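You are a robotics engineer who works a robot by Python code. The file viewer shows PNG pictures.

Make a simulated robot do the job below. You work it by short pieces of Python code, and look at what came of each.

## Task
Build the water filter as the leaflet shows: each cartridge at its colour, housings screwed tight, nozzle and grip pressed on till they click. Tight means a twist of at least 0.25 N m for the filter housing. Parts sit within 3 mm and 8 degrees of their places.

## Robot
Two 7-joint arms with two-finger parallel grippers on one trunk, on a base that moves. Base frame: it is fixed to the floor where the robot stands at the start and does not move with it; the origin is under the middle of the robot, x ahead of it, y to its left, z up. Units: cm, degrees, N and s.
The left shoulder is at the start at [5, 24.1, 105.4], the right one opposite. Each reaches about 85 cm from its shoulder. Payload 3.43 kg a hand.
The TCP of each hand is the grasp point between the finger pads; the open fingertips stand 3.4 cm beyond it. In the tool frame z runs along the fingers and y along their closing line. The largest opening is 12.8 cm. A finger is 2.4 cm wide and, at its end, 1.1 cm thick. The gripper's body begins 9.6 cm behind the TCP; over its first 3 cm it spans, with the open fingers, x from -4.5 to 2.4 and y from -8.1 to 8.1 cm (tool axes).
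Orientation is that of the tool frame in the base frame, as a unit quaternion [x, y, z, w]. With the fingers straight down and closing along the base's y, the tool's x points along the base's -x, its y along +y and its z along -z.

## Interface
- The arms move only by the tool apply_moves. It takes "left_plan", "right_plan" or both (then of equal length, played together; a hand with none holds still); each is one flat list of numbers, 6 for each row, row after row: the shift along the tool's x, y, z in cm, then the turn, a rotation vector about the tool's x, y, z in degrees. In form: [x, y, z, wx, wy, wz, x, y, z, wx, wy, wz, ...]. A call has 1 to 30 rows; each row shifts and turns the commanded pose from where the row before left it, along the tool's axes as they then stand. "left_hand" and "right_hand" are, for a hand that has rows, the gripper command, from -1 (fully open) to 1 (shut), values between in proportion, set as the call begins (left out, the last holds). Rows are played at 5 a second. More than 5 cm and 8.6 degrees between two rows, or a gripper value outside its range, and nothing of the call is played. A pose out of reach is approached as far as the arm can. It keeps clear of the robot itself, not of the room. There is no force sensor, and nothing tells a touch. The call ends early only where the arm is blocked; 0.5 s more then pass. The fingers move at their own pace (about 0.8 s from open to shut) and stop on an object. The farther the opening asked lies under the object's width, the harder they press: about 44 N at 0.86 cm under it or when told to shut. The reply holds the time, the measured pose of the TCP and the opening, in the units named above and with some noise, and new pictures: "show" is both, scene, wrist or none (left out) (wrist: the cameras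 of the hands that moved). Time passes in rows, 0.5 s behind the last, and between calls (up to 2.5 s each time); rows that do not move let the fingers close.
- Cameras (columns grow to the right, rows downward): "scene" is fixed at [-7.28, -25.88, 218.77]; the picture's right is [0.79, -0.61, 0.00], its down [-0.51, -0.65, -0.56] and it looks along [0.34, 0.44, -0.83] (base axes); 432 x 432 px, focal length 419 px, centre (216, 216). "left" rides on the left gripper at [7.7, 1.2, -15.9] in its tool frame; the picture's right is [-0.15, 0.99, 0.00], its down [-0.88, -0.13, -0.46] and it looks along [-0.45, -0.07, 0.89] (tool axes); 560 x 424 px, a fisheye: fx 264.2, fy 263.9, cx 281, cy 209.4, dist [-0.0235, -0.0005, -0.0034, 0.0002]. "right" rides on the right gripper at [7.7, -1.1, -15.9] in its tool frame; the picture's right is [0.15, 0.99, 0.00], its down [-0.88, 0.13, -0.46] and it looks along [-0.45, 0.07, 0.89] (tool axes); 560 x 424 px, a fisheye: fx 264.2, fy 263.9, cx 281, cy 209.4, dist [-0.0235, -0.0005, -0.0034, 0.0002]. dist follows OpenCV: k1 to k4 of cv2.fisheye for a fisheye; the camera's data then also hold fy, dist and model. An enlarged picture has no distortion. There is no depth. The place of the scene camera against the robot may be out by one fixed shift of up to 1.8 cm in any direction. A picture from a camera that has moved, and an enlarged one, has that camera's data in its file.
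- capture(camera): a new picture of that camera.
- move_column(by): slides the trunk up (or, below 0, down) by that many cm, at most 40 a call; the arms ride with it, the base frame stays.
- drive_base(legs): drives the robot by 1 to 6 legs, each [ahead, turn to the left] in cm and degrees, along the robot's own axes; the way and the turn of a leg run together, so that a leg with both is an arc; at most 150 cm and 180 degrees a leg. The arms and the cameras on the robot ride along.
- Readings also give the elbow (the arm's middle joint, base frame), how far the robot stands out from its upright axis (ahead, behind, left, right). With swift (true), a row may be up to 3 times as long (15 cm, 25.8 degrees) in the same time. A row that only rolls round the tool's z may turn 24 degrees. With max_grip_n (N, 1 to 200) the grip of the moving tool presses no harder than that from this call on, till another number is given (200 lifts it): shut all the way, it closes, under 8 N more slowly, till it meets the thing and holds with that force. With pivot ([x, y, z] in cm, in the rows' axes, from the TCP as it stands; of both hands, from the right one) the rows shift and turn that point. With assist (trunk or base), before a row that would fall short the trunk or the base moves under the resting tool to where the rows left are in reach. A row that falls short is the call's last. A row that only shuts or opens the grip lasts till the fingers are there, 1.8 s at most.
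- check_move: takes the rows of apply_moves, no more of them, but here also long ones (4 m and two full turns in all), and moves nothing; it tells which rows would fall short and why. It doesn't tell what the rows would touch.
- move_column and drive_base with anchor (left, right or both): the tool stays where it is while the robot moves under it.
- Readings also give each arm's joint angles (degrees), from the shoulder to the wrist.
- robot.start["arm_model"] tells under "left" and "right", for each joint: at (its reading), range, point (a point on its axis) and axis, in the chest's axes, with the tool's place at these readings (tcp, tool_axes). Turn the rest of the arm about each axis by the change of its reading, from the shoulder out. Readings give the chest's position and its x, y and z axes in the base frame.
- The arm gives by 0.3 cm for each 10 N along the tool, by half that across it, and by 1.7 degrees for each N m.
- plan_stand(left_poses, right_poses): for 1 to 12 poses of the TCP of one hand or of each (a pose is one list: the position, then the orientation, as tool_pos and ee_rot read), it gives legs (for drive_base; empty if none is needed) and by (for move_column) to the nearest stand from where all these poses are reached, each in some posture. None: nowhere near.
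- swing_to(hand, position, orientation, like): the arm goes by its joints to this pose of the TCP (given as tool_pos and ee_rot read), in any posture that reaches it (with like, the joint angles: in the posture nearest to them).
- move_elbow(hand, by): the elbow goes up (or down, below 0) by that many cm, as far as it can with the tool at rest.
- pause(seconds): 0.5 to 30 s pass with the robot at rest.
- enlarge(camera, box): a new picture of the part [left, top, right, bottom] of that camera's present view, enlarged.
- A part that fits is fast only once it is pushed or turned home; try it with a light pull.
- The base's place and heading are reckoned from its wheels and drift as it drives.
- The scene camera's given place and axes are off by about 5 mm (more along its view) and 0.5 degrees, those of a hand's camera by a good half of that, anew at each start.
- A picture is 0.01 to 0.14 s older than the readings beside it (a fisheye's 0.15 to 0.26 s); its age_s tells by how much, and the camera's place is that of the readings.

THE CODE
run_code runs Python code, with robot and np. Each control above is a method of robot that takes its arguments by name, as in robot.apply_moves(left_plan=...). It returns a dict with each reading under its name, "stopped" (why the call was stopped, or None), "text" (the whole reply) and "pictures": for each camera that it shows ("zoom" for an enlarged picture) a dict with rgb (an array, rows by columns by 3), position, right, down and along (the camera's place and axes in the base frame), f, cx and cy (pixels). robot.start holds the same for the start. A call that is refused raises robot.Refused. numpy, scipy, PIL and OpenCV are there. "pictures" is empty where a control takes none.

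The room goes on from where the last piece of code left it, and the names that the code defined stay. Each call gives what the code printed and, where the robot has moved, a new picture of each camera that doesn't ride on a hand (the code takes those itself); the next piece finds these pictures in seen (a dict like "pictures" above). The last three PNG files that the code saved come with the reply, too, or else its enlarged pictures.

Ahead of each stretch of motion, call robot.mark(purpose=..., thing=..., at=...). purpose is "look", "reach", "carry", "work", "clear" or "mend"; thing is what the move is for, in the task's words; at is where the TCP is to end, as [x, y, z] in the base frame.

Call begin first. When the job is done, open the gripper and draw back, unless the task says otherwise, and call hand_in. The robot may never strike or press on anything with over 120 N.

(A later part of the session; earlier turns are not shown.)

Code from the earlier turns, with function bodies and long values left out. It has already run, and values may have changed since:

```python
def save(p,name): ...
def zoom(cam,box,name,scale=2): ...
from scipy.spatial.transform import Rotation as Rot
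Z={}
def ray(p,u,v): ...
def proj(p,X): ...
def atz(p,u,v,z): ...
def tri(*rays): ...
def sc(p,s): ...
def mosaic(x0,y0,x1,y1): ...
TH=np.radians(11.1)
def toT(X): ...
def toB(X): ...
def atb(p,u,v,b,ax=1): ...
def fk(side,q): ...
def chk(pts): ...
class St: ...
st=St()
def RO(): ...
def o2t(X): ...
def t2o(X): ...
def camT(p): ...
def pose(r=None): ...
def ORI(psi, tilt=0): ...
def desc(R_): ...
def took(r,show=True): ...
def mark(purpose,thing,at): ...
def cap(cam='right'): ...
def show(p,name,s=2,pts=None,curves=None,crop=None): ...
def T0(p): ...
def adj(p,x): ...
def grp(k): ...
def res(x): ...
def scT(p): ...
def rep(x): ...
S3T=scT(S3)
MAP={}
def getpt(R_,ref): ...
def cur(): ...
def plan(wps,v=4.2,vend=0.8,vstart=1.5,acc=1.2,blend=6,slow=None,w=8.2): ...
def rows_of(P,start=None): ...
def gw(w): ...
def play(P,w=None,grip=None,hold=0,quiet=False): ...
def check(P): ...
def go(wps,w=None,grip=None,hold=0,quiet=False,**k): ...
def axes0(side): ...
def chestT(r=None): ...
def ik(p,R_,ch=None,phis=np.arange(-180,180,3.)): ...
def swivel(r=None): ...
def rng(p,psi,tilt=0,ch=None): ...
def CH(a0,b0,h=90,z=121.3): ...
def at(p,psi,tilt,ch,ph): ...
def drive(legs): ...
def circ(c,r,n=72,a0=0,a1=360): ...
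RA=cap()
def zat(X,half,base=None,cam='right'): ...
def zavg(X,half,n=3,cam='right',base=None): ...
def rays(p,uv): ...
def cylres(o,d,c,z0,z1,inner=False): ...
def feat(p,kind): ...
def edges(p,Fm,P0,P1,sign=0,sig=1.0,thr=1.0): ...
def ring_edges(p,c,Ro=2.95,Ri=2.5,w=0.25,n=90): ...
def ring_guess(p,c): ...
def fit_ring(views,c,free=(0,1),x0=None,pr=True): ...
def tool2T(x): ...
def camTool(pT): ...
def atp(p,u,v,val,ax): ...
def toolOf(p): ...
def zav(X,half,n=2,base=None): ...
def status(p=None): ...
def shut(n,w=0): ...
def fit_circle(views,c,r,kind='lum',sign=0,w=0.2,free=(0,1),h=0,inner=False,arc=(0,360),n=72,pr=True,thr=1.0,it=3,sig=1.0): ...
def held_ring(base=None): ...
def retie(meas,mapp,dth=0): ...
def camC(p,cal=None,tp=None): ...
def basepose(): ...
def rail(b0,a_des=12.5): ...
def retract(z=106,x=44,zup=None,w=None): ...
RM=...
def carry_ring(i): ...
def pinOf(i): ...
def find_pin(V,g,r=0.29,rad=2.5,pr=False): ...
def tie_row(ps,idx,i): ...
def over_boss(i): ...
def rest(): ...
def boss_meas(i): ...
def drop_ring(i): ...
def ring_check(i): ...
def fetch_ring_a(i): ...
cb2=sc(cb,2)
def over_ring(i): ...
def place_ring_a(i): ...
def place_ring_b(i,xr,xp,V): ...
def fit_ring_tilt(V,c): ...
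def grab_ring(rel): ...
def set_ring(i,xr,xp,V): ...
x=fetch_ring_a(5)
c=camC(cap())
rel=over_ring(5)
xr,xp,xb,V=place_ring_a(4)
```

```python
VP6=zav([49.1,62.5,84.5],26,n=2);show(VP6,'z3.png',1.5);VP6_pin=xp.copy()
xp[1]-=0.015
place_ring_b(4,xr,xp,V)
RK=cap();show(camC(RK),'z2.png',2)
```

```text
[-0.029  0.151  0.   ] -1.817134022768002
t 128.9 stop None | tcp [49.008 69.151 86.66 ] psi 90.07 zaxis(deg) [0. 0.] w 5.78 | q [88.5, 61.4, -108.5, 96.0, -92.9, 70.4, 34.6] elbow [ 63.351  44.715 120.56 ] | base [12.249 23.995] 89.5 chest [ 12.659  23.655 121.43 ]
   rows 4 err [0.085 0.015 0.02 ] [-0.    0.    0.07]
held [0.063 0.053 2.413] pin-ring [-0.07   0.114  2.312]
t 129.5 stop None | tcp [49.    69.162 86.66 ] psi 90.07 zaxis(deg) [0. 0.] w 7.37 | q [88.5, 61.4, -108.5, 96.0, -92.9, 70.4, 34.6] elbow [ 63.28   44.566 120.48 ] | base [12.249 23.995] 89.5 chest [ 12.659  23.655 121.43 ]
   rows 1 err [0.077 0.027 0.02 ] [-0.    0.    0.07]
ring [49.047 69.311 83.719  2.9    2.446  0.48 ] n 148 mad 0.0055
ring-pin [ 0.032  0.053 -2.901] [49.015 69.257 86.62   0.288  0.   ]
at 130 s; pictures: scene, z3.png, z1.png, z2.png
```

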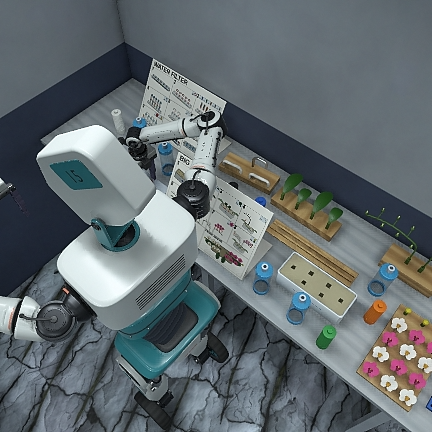

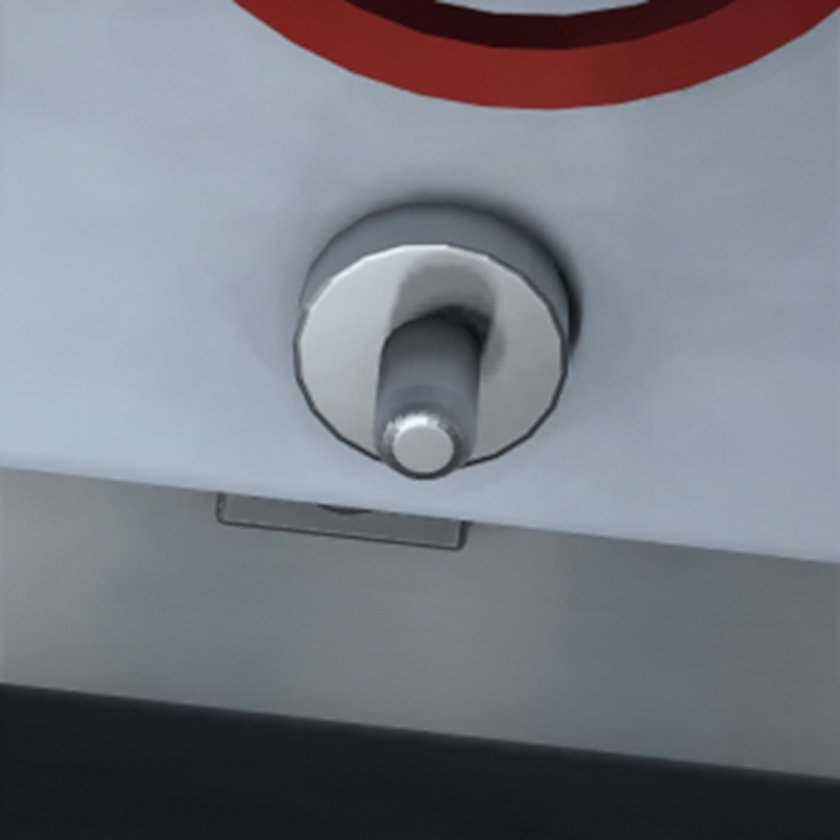

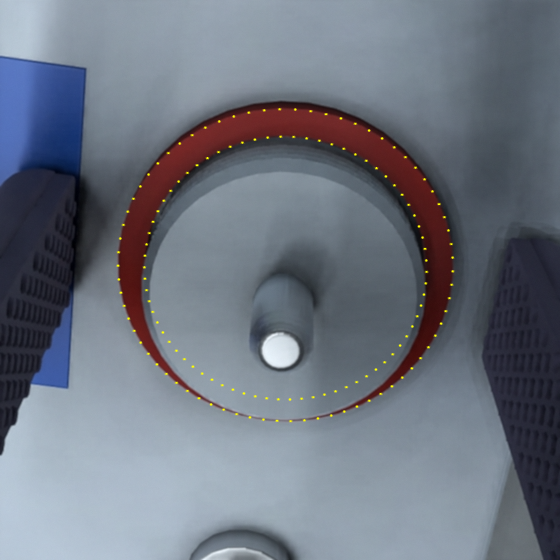

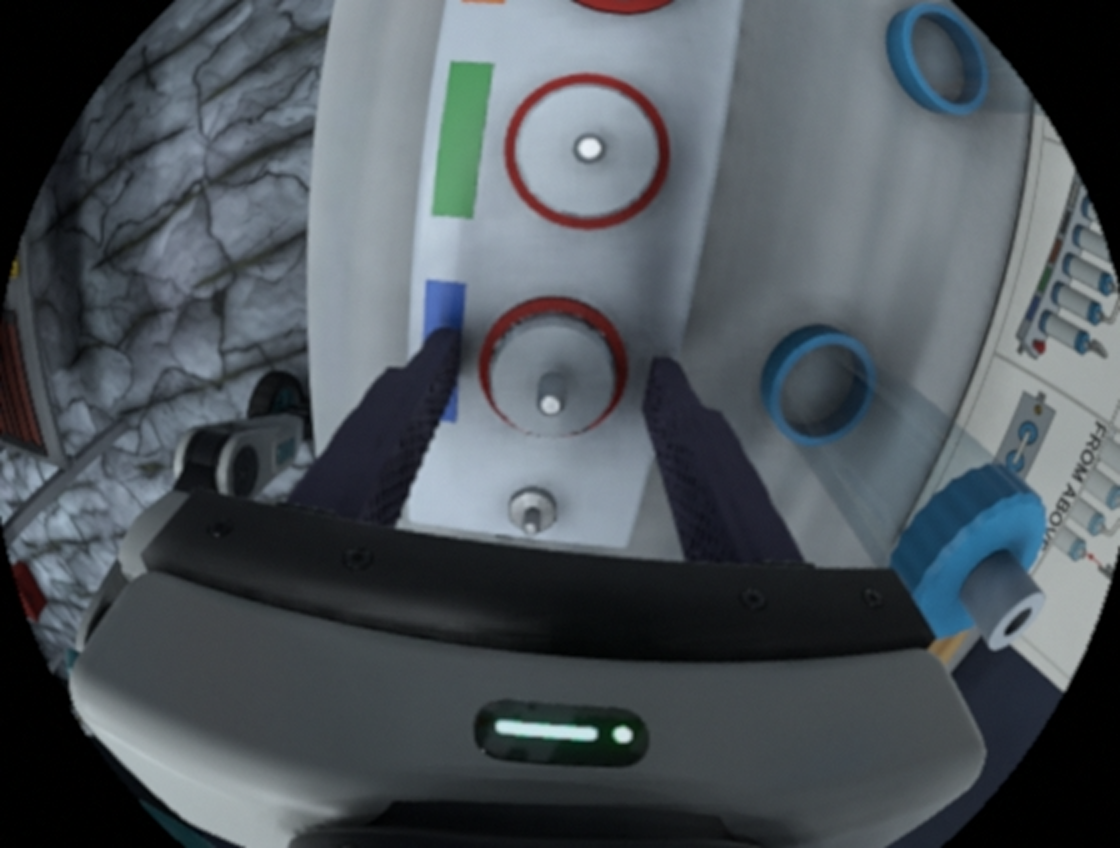

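```python
def withst(th,t,fn):
    o=(st.th,st.t);st.th,st.t=th,np.array(t,float)
    try: return fn()
    finally: st.th,st.t=o
cA=sc(withst(TH,[0.4,-1.45,0],lambda:camC(RA)),2)
A1=np.array([59.023,12.733,104.798]);A2=np.array([58.195,13.,105.609]);dH=(A2-A1)/np.linalg.norm(A2-A1)
print('corner',tri((A1,dH),ray(cA,128,402)))
for u,v in[(112,70),(106,200),(112,300)]: print(atz(cA,u,v,106.3))
print('blue top',atz(cA,573,50,91.2),atz(cA,572,56,90.6))
pz=scT(robot.enlarge(camera='scene',box=[150,150,270,270])['pictures']['zoom']);pz=sc(pz,2)
print('scene blue nub',atz(pz,797,356,91.2),'black',atz(pz,600,244,91.2),'edge',[atz(pz,u,v,106.3) for u,v in[(208,12),(860,428)]])
for u,v in[(145,555),(200,490),(895,572),(935,640),(150,572),(930,652),(73,680),(986,750)]: print(atp(cb2,u,v,2.4,0))
```

```text
corner (array([ 57.308,  13.408, 106.4  ]), [0.14, 0.14])
[ 57.089  22.296 106.3  ]
[ 57.254  18.932 106.3  ]
[ 57.272  16.367 106.3  ]
blue top [67.787 25.291 91.2  ] [67.775 25.115 90.6  ]
scene blue nub [68.599 25.685 91.2  ] black [67.58  38.266 91.2  ] edge [array([ 56.687,  55.369, 106.3  ]), array([ 57.746,  15.254, 106.3  ])]
[  2.4    -6.213 -11.645]
[ 2.4   -6.191 -9.864]
[ 2.4    6.373 -9.904]
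[  2.4    6.34 -11.7 ]
[  2.4    -5.905 -11.922]
[  2.4     6.052 -11.944]
[  2.4    -5.986 -14.137]
[  2.4     6.201 -14.077]
at 130 s; pictures: 302_zoom.png
```

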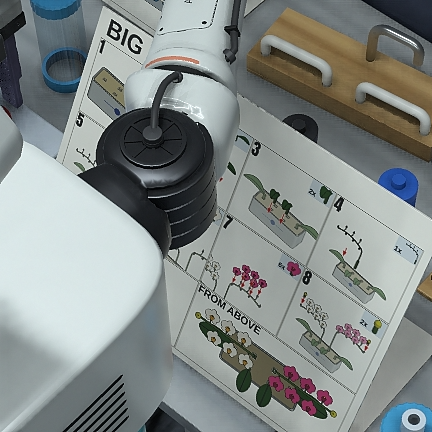

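```python
print(tri(ray(cA,573,50),ray(pz,797,356)))
mark('reach','blue cartridge',[68,25.5,90])
c=cur()[0];P=plan([[c[0],c[1],103],[67.5,67,105]],blend=6,vend=1.2);check(P);play(P,w=6.0)
RL=cap();show(camC(RL),'z1.png',2)
show(zav([66,52,81],90,base=RL,n=1),'z2.png',2)
```

```text
(array([67.787, 25.084, 92.501]), [0.1, 0.1])
10 rows: every row is in reach
t 132.6 stop None | tcp [ 67.613  66.973 104.94 ] psi 90.23 zaxis(deg) [-0.089 -0.073] w 6.0 | q [105.7, 76.2, -97.1, 79.0, -87.9, 98.9, 2.0] elbow [ 66.679  37.409 123.84 ] | base [12.249 23.995] 89.5 chest [ 12.758  23.89  121.79 ]
   rows 10 err [ 0.113 -0.027 -0.06 ] [-0.072  0.089  0.232]
at 133 s; pictures: scene, z1.png, z2.png
```

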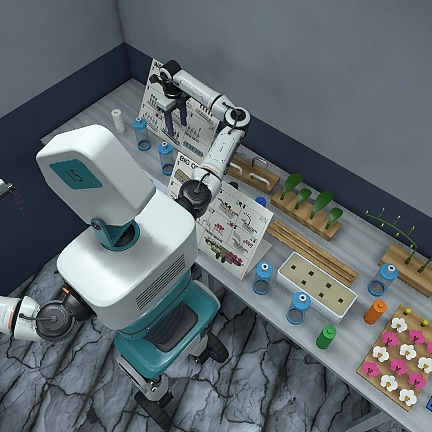

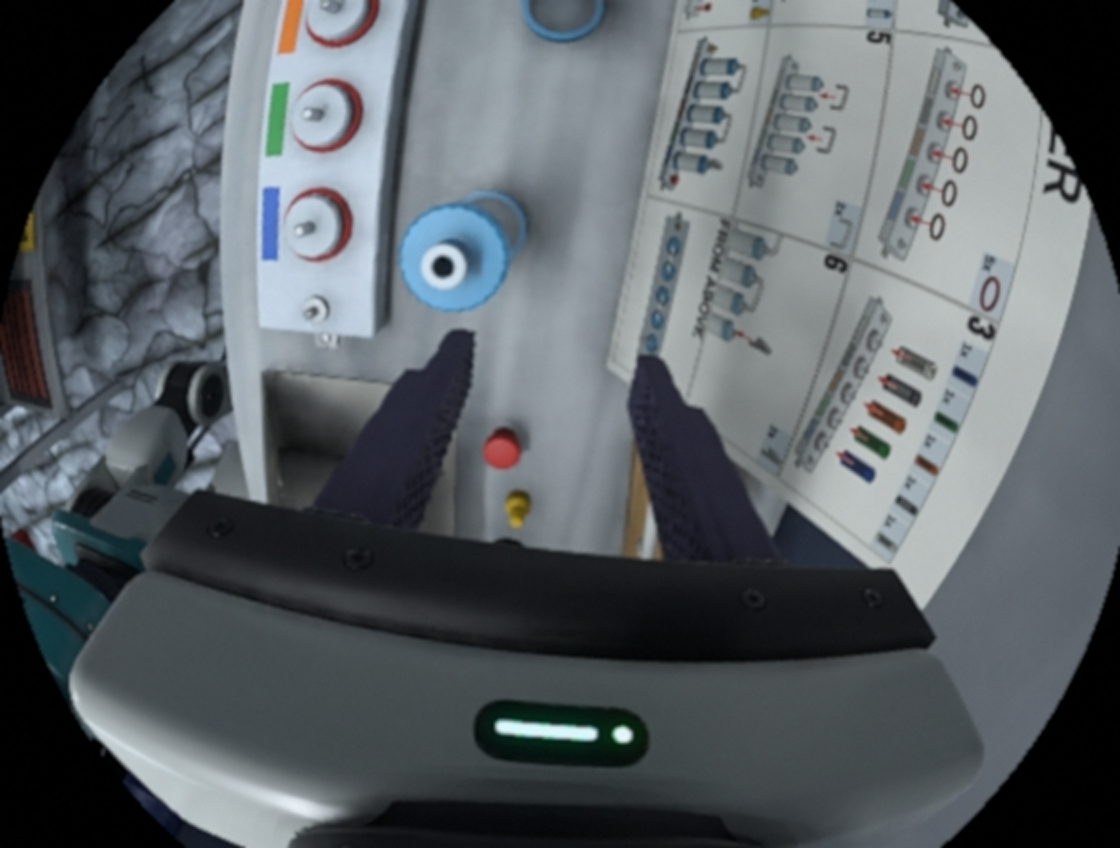

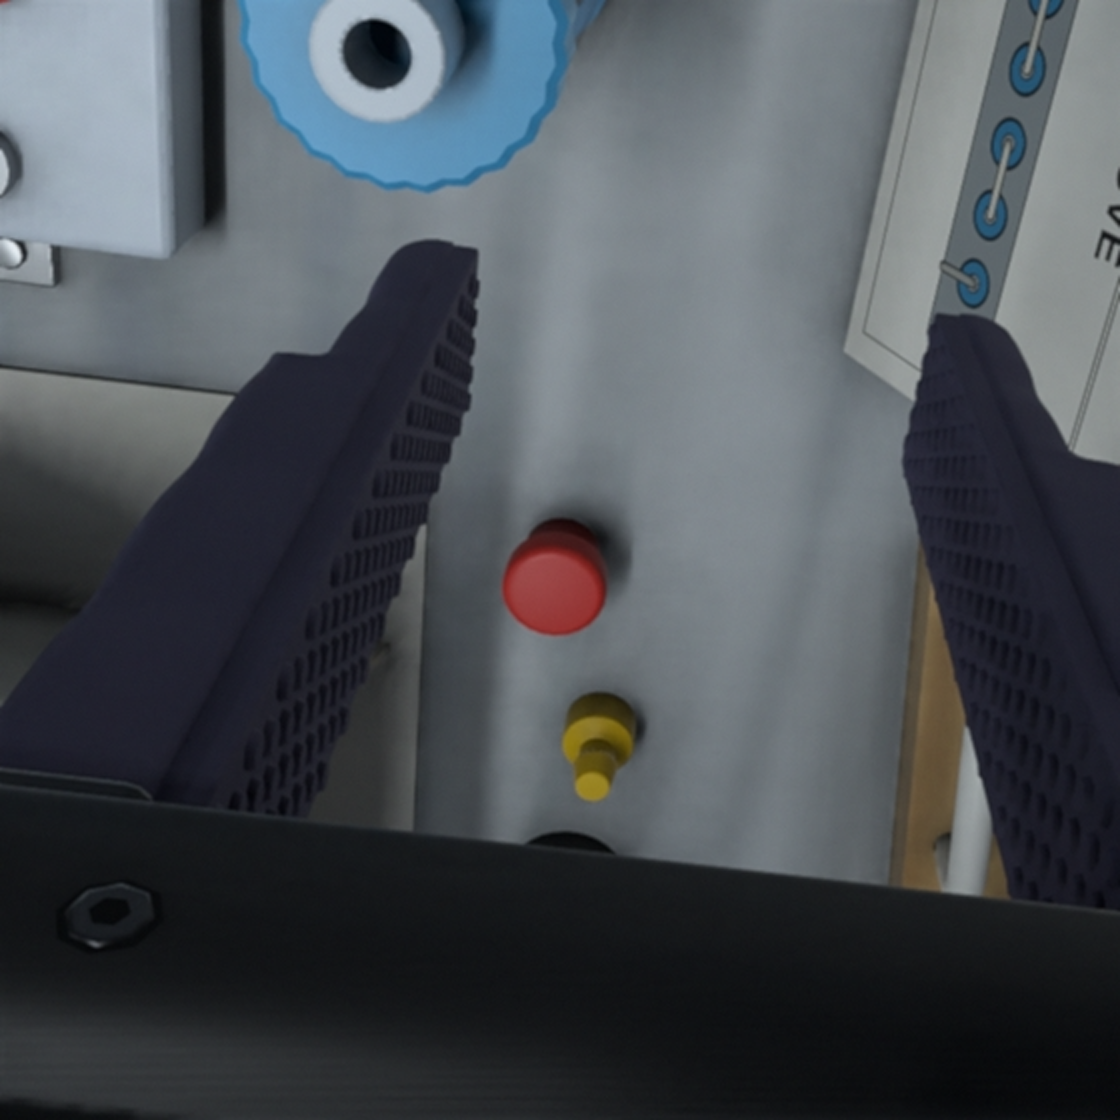

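```python
cL=sc(camC(RL),2);cK=sc(camC(RK),2)
VN=zav([66,52,81],90,base=RL,n=1);N2=sc(VN,2)
print('grip',atz(N2,553,590,83.7),atz(N2,563,552,80.3),'nozzle',atz(N2,593,783,84.3),atz(N2,601,722,80.3))
print('H2 top',tri(ray(cL,443,266),ray(cK,1018,619)),'bottom',atz(cK,822,387,81.7),atz(cL,489,231,81.7))
print('stud',tri(ray(cL,308,314),ray(cK,531,527)),'pin5',tri(ray(cL,299,230),ray(cK,550,403)))
MAP['grip']=atz(N2,553,590,83.7);MAP['nozzle']=atz(N2,593,783,84.3)
VH2=zav([62.5,69.8,92],48,base=RL,n=2);show(VH2,'z1.png',1.5)
show(zav(atz(cL,720,130,84),70,base=RL,n=2),'z2.png',2)
show(zav(atz(cL,720,290,84),60,base=RL,n=2),'z3.png',2)
```

```text
grip [65.167 51.844 83.7  ] [65.203 51.209 80.3  ] nozzle [67.134 45.354 84.3  ] [67.161 44.773 80.3  ]
H2 top (array([61.918, 69.622, 96.729]), [0.09, 0.09]) bottom [61.701 69.837 81.7  ] [62.081 69.37  81.7  ]
stud (array([48.985, 62.404, 84.752]), [0.1, 0.1]) pin5 (array([48.931, 69.197, 86.394]), [0.07, 0.07])
at 133 s; pictures: z1.png, z2.png, z3.png
```

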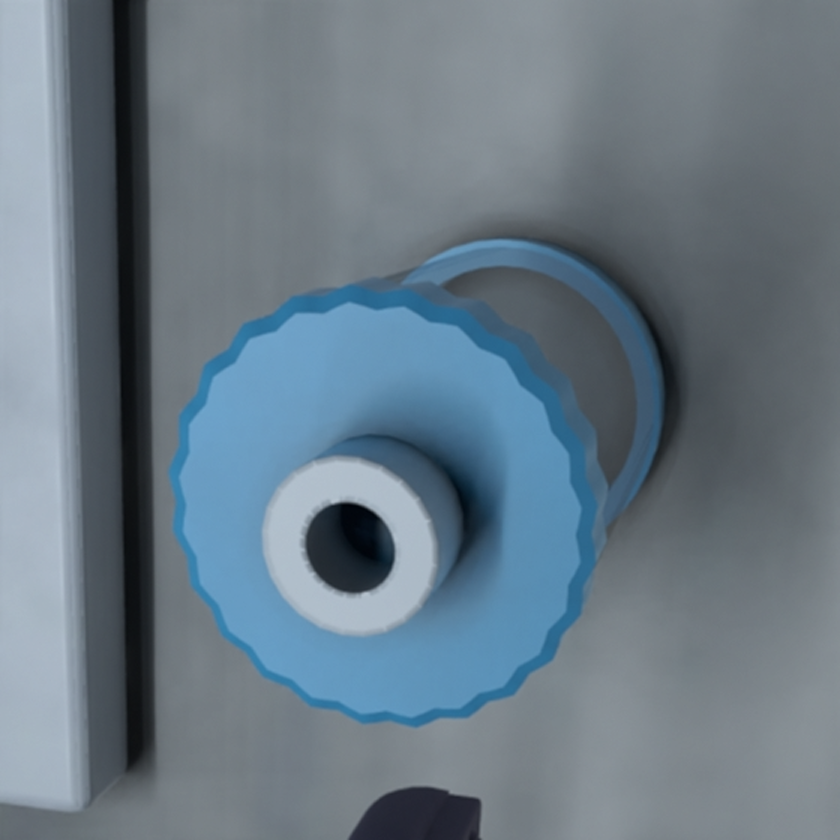

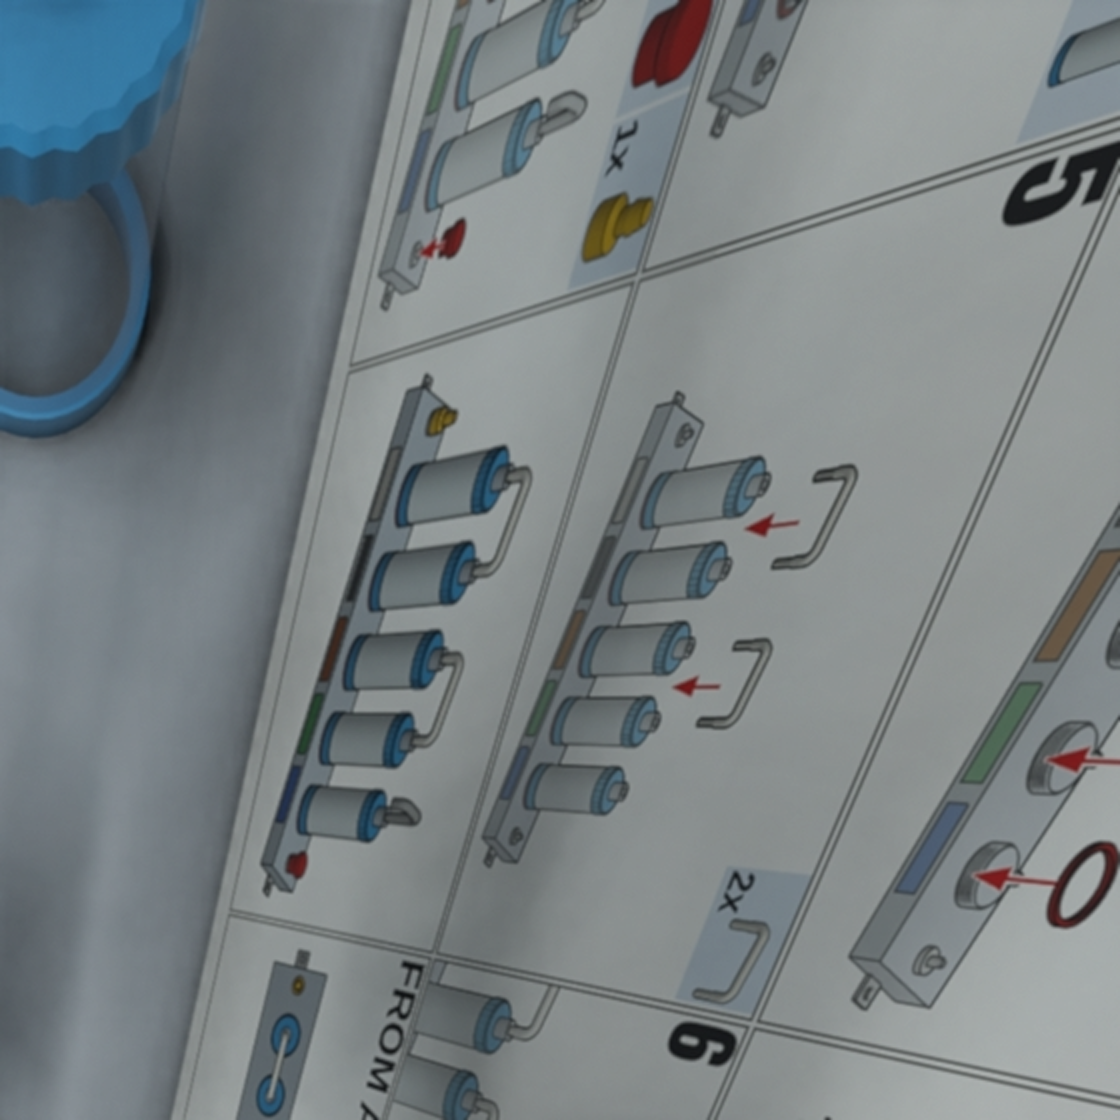

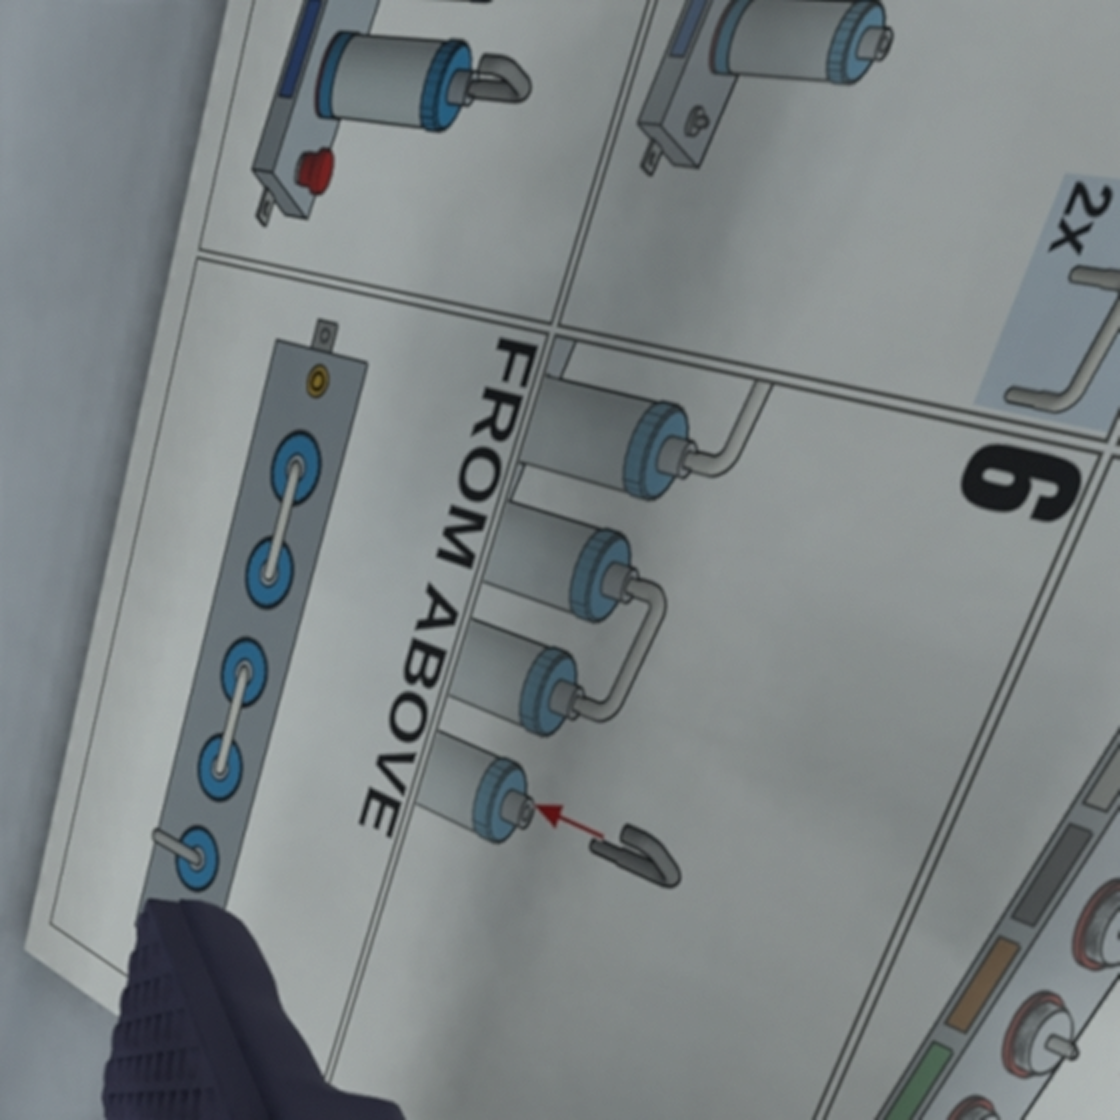

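```python
MAP['blue']=np.array([67.8,25.1,92.5])
rail(25.1-43.2)
RM_=cap();c=camC(RM_);show(c,'z1.png',2,pts=[MAP['blue'],[67.3,37.5,92.5]])
VC1=zav([67.8,25.1,90],45,base=RM_,n=2);show(VC1,'z2.png',2)
```

```text
drive -42.0 0.4
t 135.3 stop None | tcp [ 67.095  24.966 104.84 ] psi 90.39 zaxis(deg) [-0.105 -0.234] w 6.0 | q [105.7, 76.2, -97.1, 79.1, -87.9, 98.9, 2.1] elbow [ 66.791  -4.668 123.79 ] | base [ 12.89  -18.436] 89.7 chest [ 12.7   -18.366 121.64 ]
at 135 s; pictures: scene, z1.png, z2.png
```

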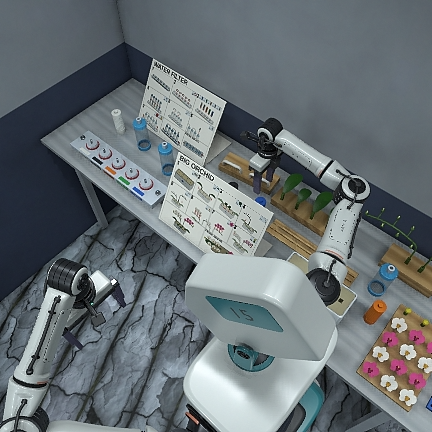

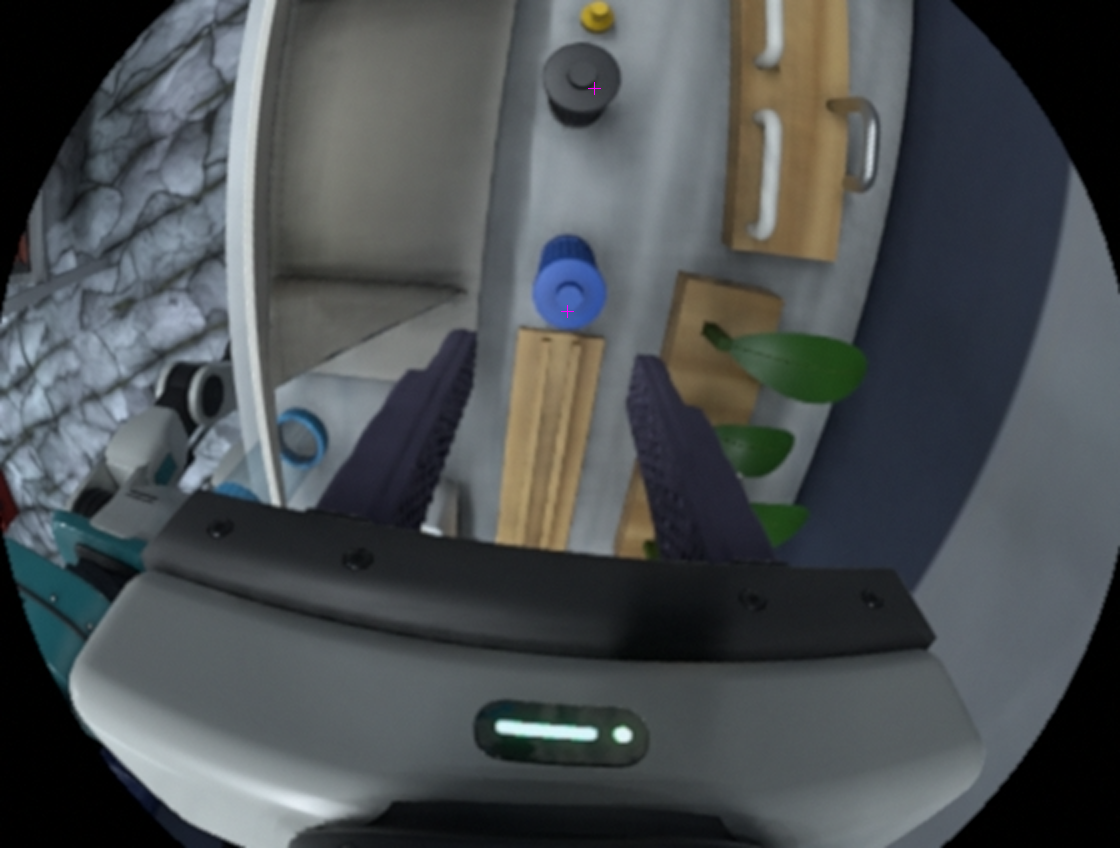

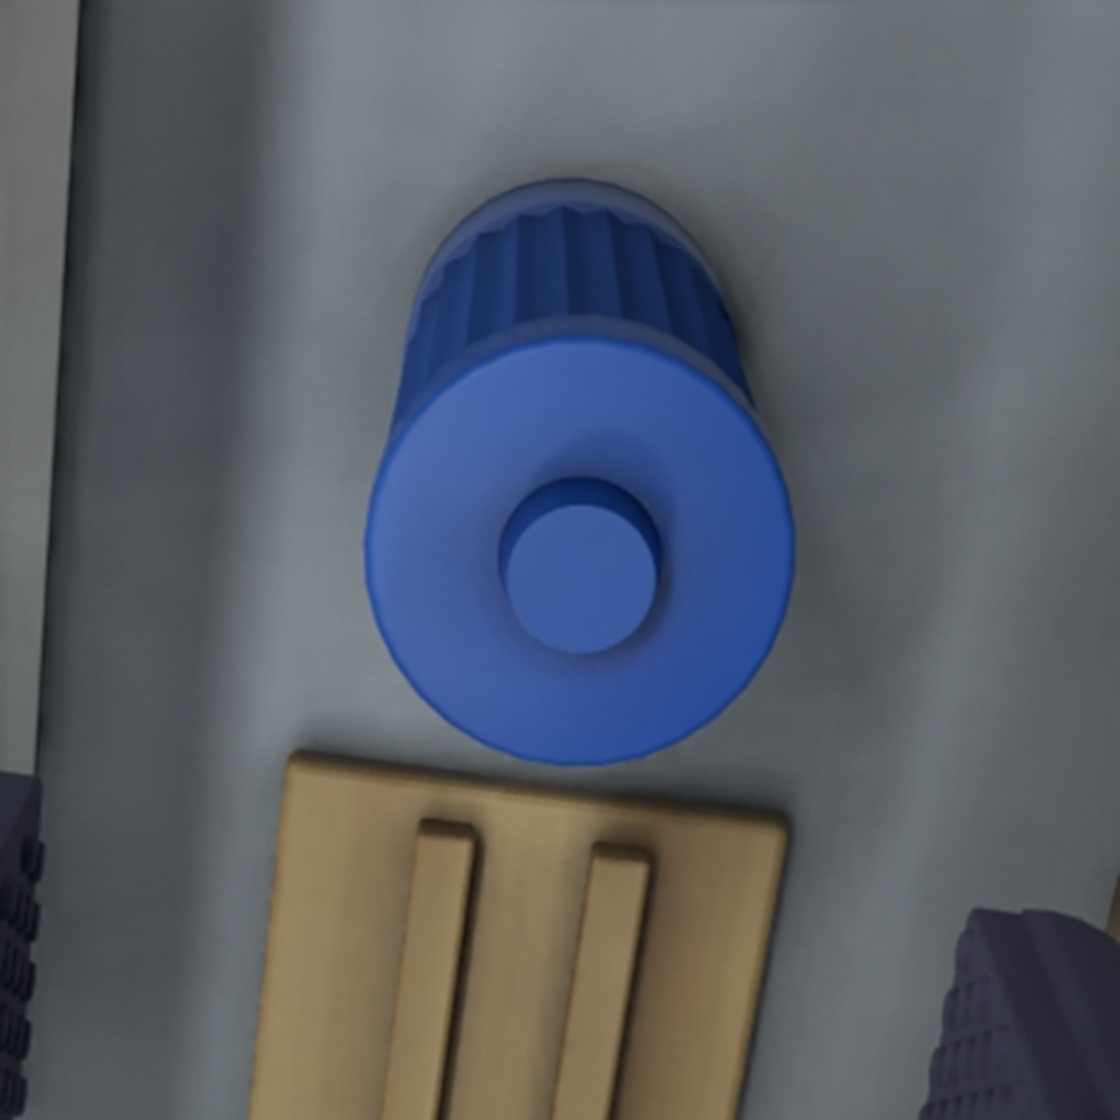

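```python
C2=sc(VC1,2);g=atz(C2,580,550,91.5)
xt=fit_circle([VC1],g,1.95,kind='rgb',w=0.15,free=(0,1,3),arc=(160,380))
xn=fit_circle([VC1],atz(C2,581,579,92.3),0.65,kind='rgb',w=0.1,free=(0,1,3),arc=(20,160))
xbm=fit_circle([VC1],np.r_[xt[:2],80.3],xt[3],kind='blue',sign=-1,w=0.3,free=(0,1,3),arc=(10,170))
show(VC1,'z1.png',1.5,curves=[circ(xt[:3],xt[3]),circ(xn[:3],xn[3],30),circ(xbm[:3],xbm[3],40,0,180)])
G=scT(Z['s3']);g=atz(sc(G,2),466,487,91.5);xg=fit_circle([G],g,1.95,kind='rgb',w=0.2,free=(0,1,3),arc=(-100,120))
xg2=fit_circle([G],np.r_[xg[:2],80.3],xg[3],kind='green',sign=-1,w=0.5,free=(0,1,3),arc=(100,260))
show(G,'z2.png',2,curves=[circ(xg[:3],xg[3]),circ(xg2[:3],xg2[3],40,90,270)])
VT1=zav([82,36,86],64,base=RM_,n=2);show(VT1,'z3.png',2)
```

```text
circle [67.835 25.825 91.5    2.086  0.   ] n 72 mad 0.0024 in 0.99
circle [67.84  25.807 92.3    0.702  0.   ] n 72 mad 0.0004 in 1.0
circle [67.833 25.836 80.3    2.059  0.   ] n 72 mad 0.0033 in 0.81
circle [ 42.217 -21.523  91.5     2.113   0.   ] n 72 mad 0.0048 in 0.92
circle [ 42.128 -21.558  80.3     2.073   0.   ] n 72 mad 0.0033 in 1.0
at 135 s; pictures: z1.png, z2.png, z3.png
```

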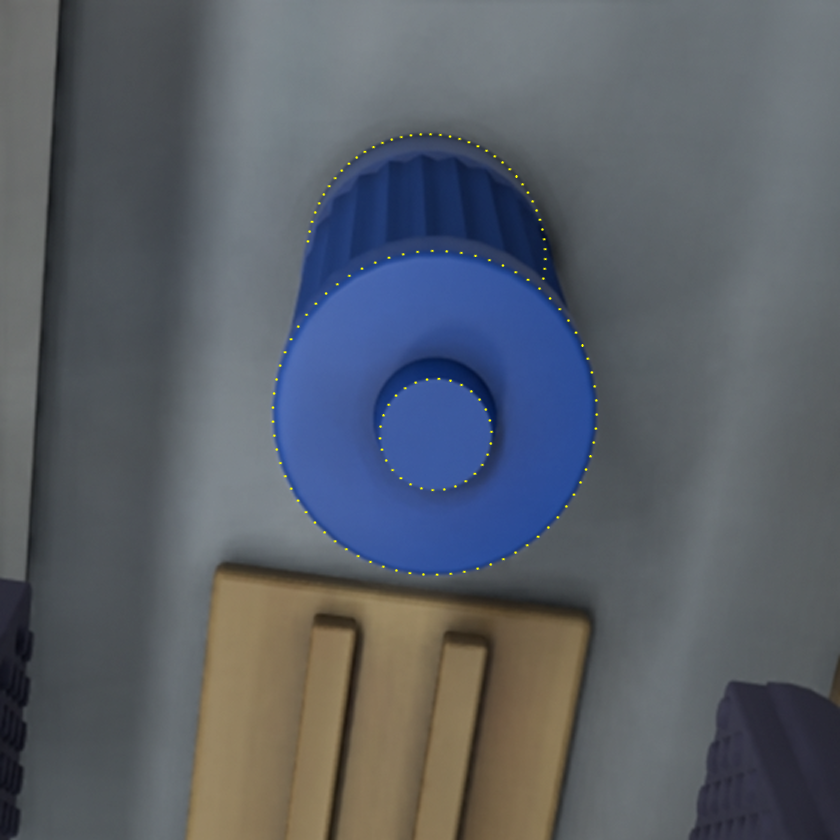

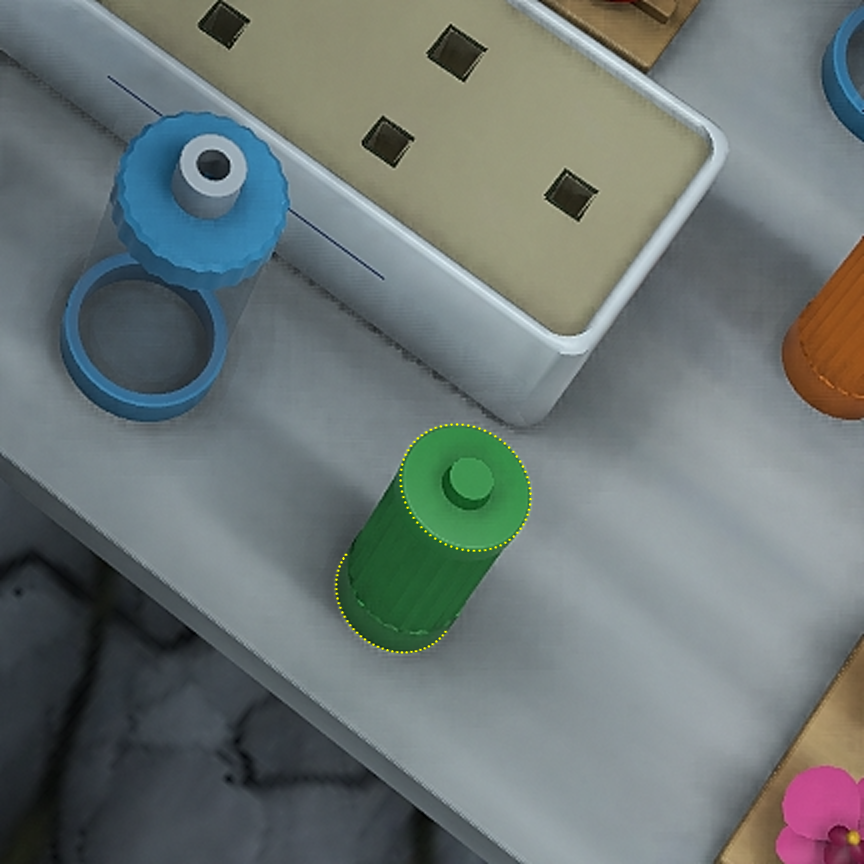

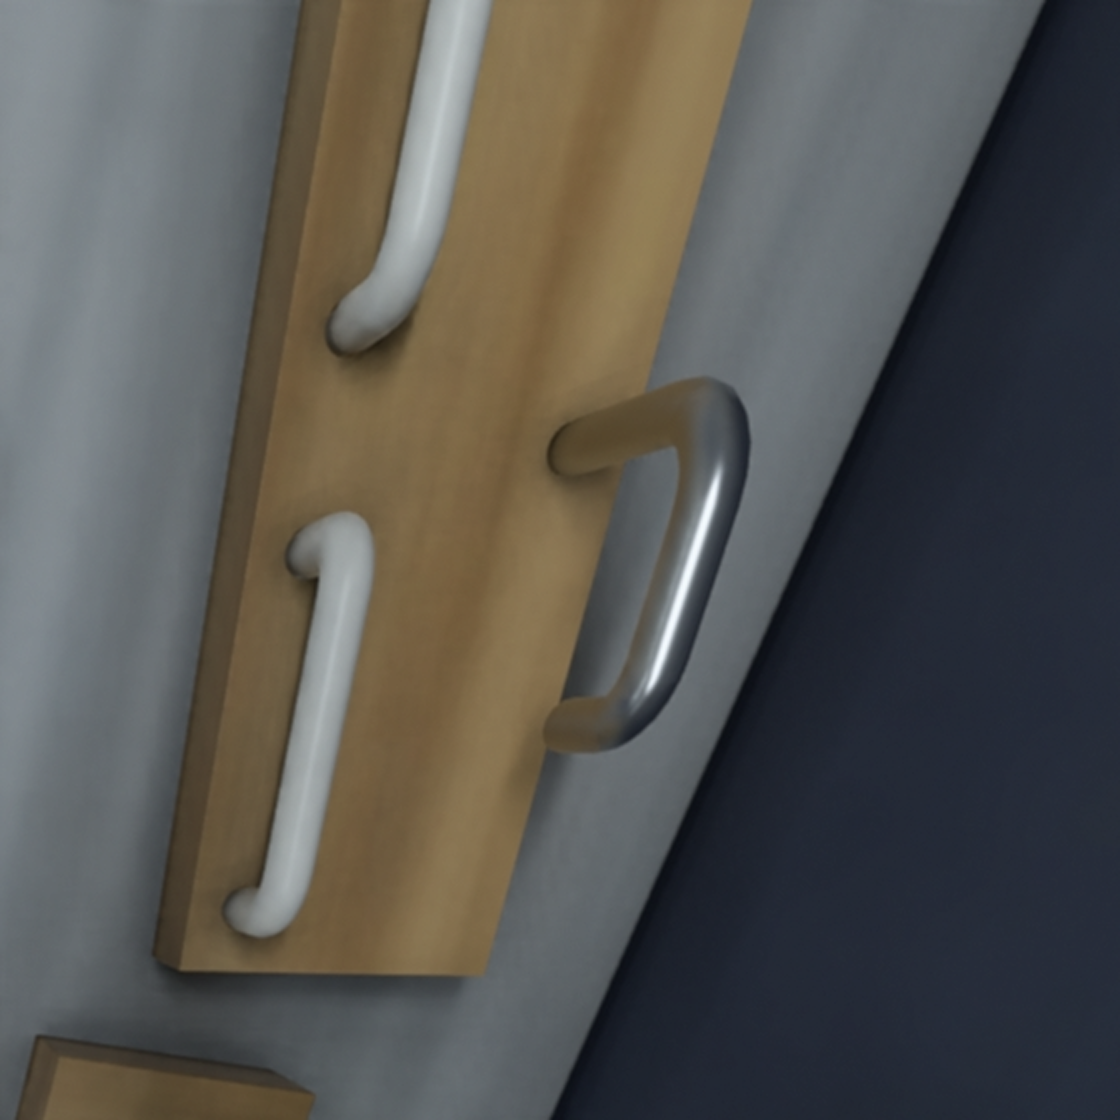

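```python
CR=2.088;CH_=11.2;CTOP=91.5
def setcmd_from(V):
    """best guess of the commanded pose after a drive: mean of the tool reading and the camera's"""
    t,Rt=V['tp'];p,R_=pose();Rt=Rot.from_euler('z',0.1,degrees=True)*Rt
    st.cmd=((t+p)/2,Rot.from_quat([Rt.as_quat(),R_.as_quat()*np.sign(R_.as_quat()@Rt.as_quat())]).mean())
setcmd_from(VC1)
retie(xt[:3],[67.8,25.1,91.5])
mark('reach','blue cartridge',[67.8,25.1,90.0])
P=plan([[67.8,25.1,98,90,0],[67.8,25.1,90.0]],blend=4,vend=0.7,v=3.5);check(P);play(P,w=6.0)
shut(25)
RN=cap();VC2=zav([67.8,25.1,87],75,base=RN,n=2);status(RN)
xt=fit_circle([VC2],[67.8,25.1,91.5],CR,kind='rgb',w=0.3,free=(0,1,2),arc=(200,340))
xn=fit_circle([VC2],np.r_[xt[:2],xt[2]+0.85],0.7,kind='rgb',w=0.15,free=(0,1,2),arc=(20,160))
xbm=fit_circle([VC2],np.r_[xt[:2],80.3],2.06,kind='blue',sign=-1,w=0.3,free=(0,1,3),arc=(15,165))
show(VC2,'z1.png',2,curves=[circ(xt[:3],xt[3]),circ(xn[:3],xn[3],30),circ(xbm[:3],xbm[3],40,0,180)])
t,Rt=VC2['tp'];print([Rt.inv().apply(x[:3]-t) for x in(xt,xn,xbm)])
```

```text
6 rows: every row is in reach
t 137.7 stop None | tcp [67.927 24.878 90.1  ] psi 89.75 zaxis(deg) [-0.106 -0.233] w 6.0 | q [87.3, 73.9, -101.5, 74.9, -87.0, 76.4, 0.6] elbow [ 65.884  -4.079 120.58 ] | base [ 12.827 -19.543] 89.8 chest [ 12.537 -19.218 121.73 ]
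   rows 6 err [ 0.127 -0.222  0.1  ] [-0.234  0.105 -0.252]
t 139.2 stop None | tcp [67.955 24.913 90.1  ] psi 89.75 zaxis(deg) [ 0.055 -0.25 ] w 4.09 | q [87.3, 73.8, -101.5, 74.8, -87.1, 76.4, 0.6] elbow [ 66.055  -4.094 120.85 ] | base [ 12.827 -19.543] 89.8 chest [ 12.535 -19.228 121.73 ]
   rows 1 err [ 0.155 -0.187  0.1  ] [-0.25  -0.056 -0.252]
camtool [67.77  25.075 90.096] -cmd [-0.03  -0.025  0.096] [-0.242 -0.167 -0.352]  read-cmd [ 0.155 -0.187  0.1  ] [-0.25  -0.056 -0.252]
circle [67.832 24.679 91.4    2.088  0.   ] n 72 mad 0.003 in 1.0
circle [67.833 24.75  92.352  0.7    0.   ] n 72 mad 0.0009 in 1.0
circle [67.782 24.772 80.3    2.072  0.   ] n 72 mad 0.0041 in 1.0
[array([-0.401,  0.069, -1.302]), array([-0.334,  0.072, -2.254]), array([-0.262, -0.014,  9.797])]
at 139 s; pictures: scene, z1.png
```

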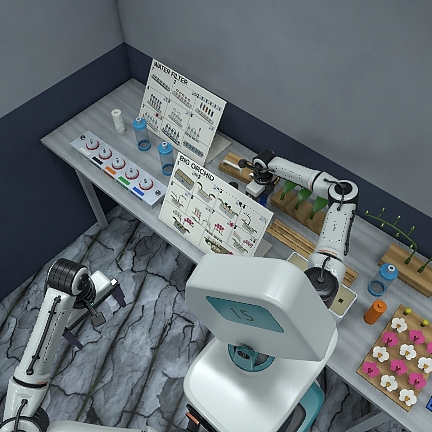

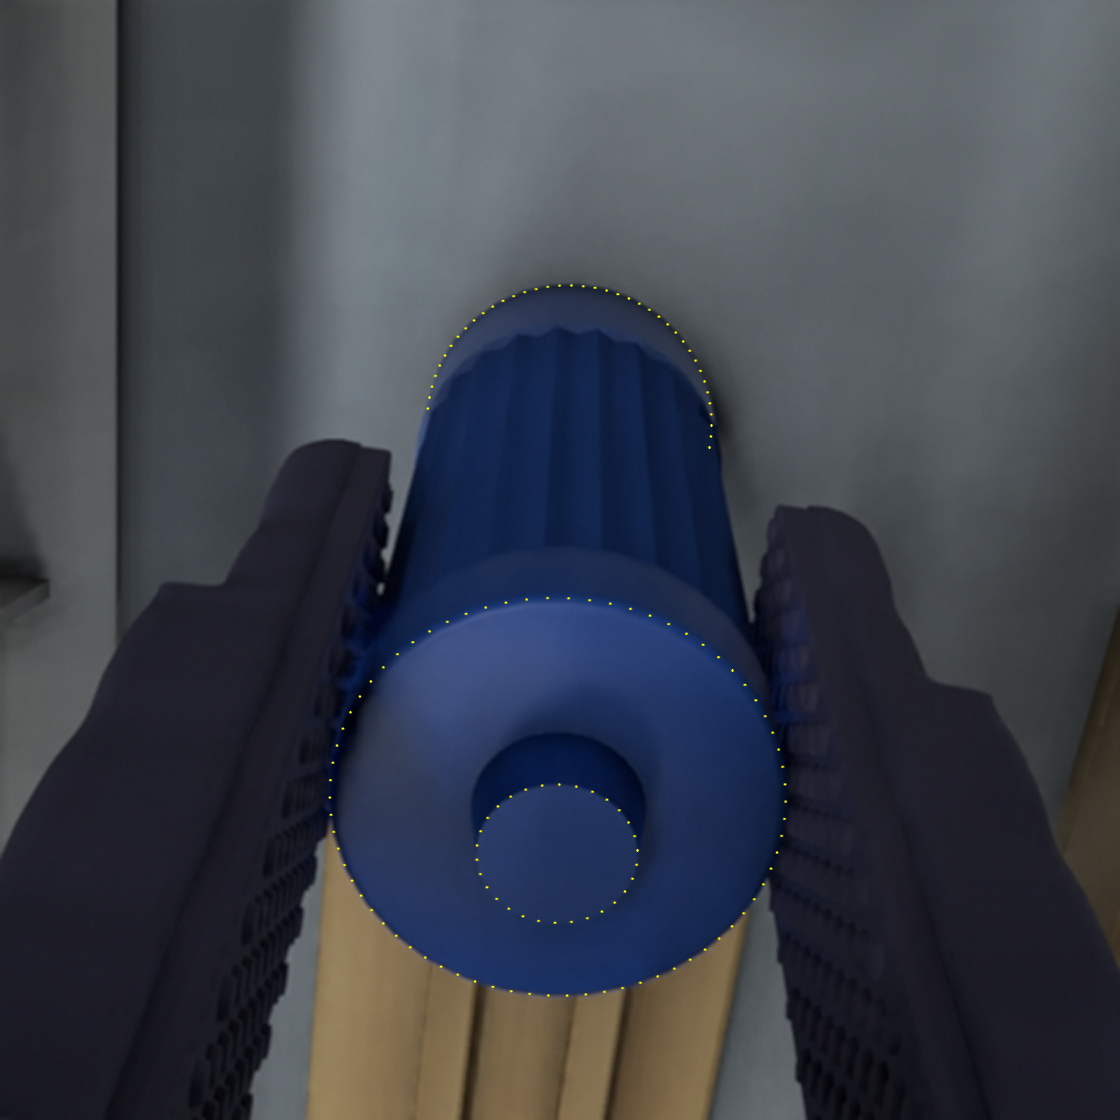

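```python
mark('carry','blue cartridge',[49,69.05,94.5])
c=cur()[0];P=plan([[c[0],c[1],100],[66.5,c[1]+0.5,109.7]],blend=5,vend=1.5);check(P);play(P)
rail(69.05-44.3)
RO_=cap();show(camC(RO_),'z1.png',2,pts=[pinOf(i) for i in range(5)])
V_=zav([49,74,86],52,base=RO_,n=1);ps=np.array([find_pin(V_,pinOf(k),rad=2) for k in (3,4)]);print(ps)
show(V_,'z2.png',1.5,curves=[circ(p[:3],0.5,20) for p in ps])
```

```text
7 rows: every row is in reach
t 141.4 stop None | tcp [ 66.661  25.62  109.95 ] psi 89.75 zaxis(deg) [-0.089 -0.072] w 4.09 | q [108.5, 71.3, -92.8, 73.6, -88.5, 105.9, 2.2] elbow [ 65.422  -3.401 125.26 ] | base [ 12.827 -19.543] 89.8 chest [ 12.547 -19.22  121.73 ]
   rows 7 err [0.161 0.02  0.25 ] [-0.072  0.089 -0.252]
drive 44.0 0.4
t 144.2 stop None | tcp [ 66.588  69.261 109.79 ] psi 90.07 zaxis(deg) [-0.089 -0.072] w 4.09 | q [108.5, 71.4, -92.8, 73.6, -88.5, 105.9, 2.2] elbow [ 65.56   40.472 125.17 ] | base [13.125 24.215] 89.9 chest [ 12.707  24.22  121.74 ]
[[48.785 76.615 86.62   0.3    0.   ]
 [48.875 68.133 86.62   0.301  0.   ]]
at 144 s; pictures: scene, z1.png, z2.png
```

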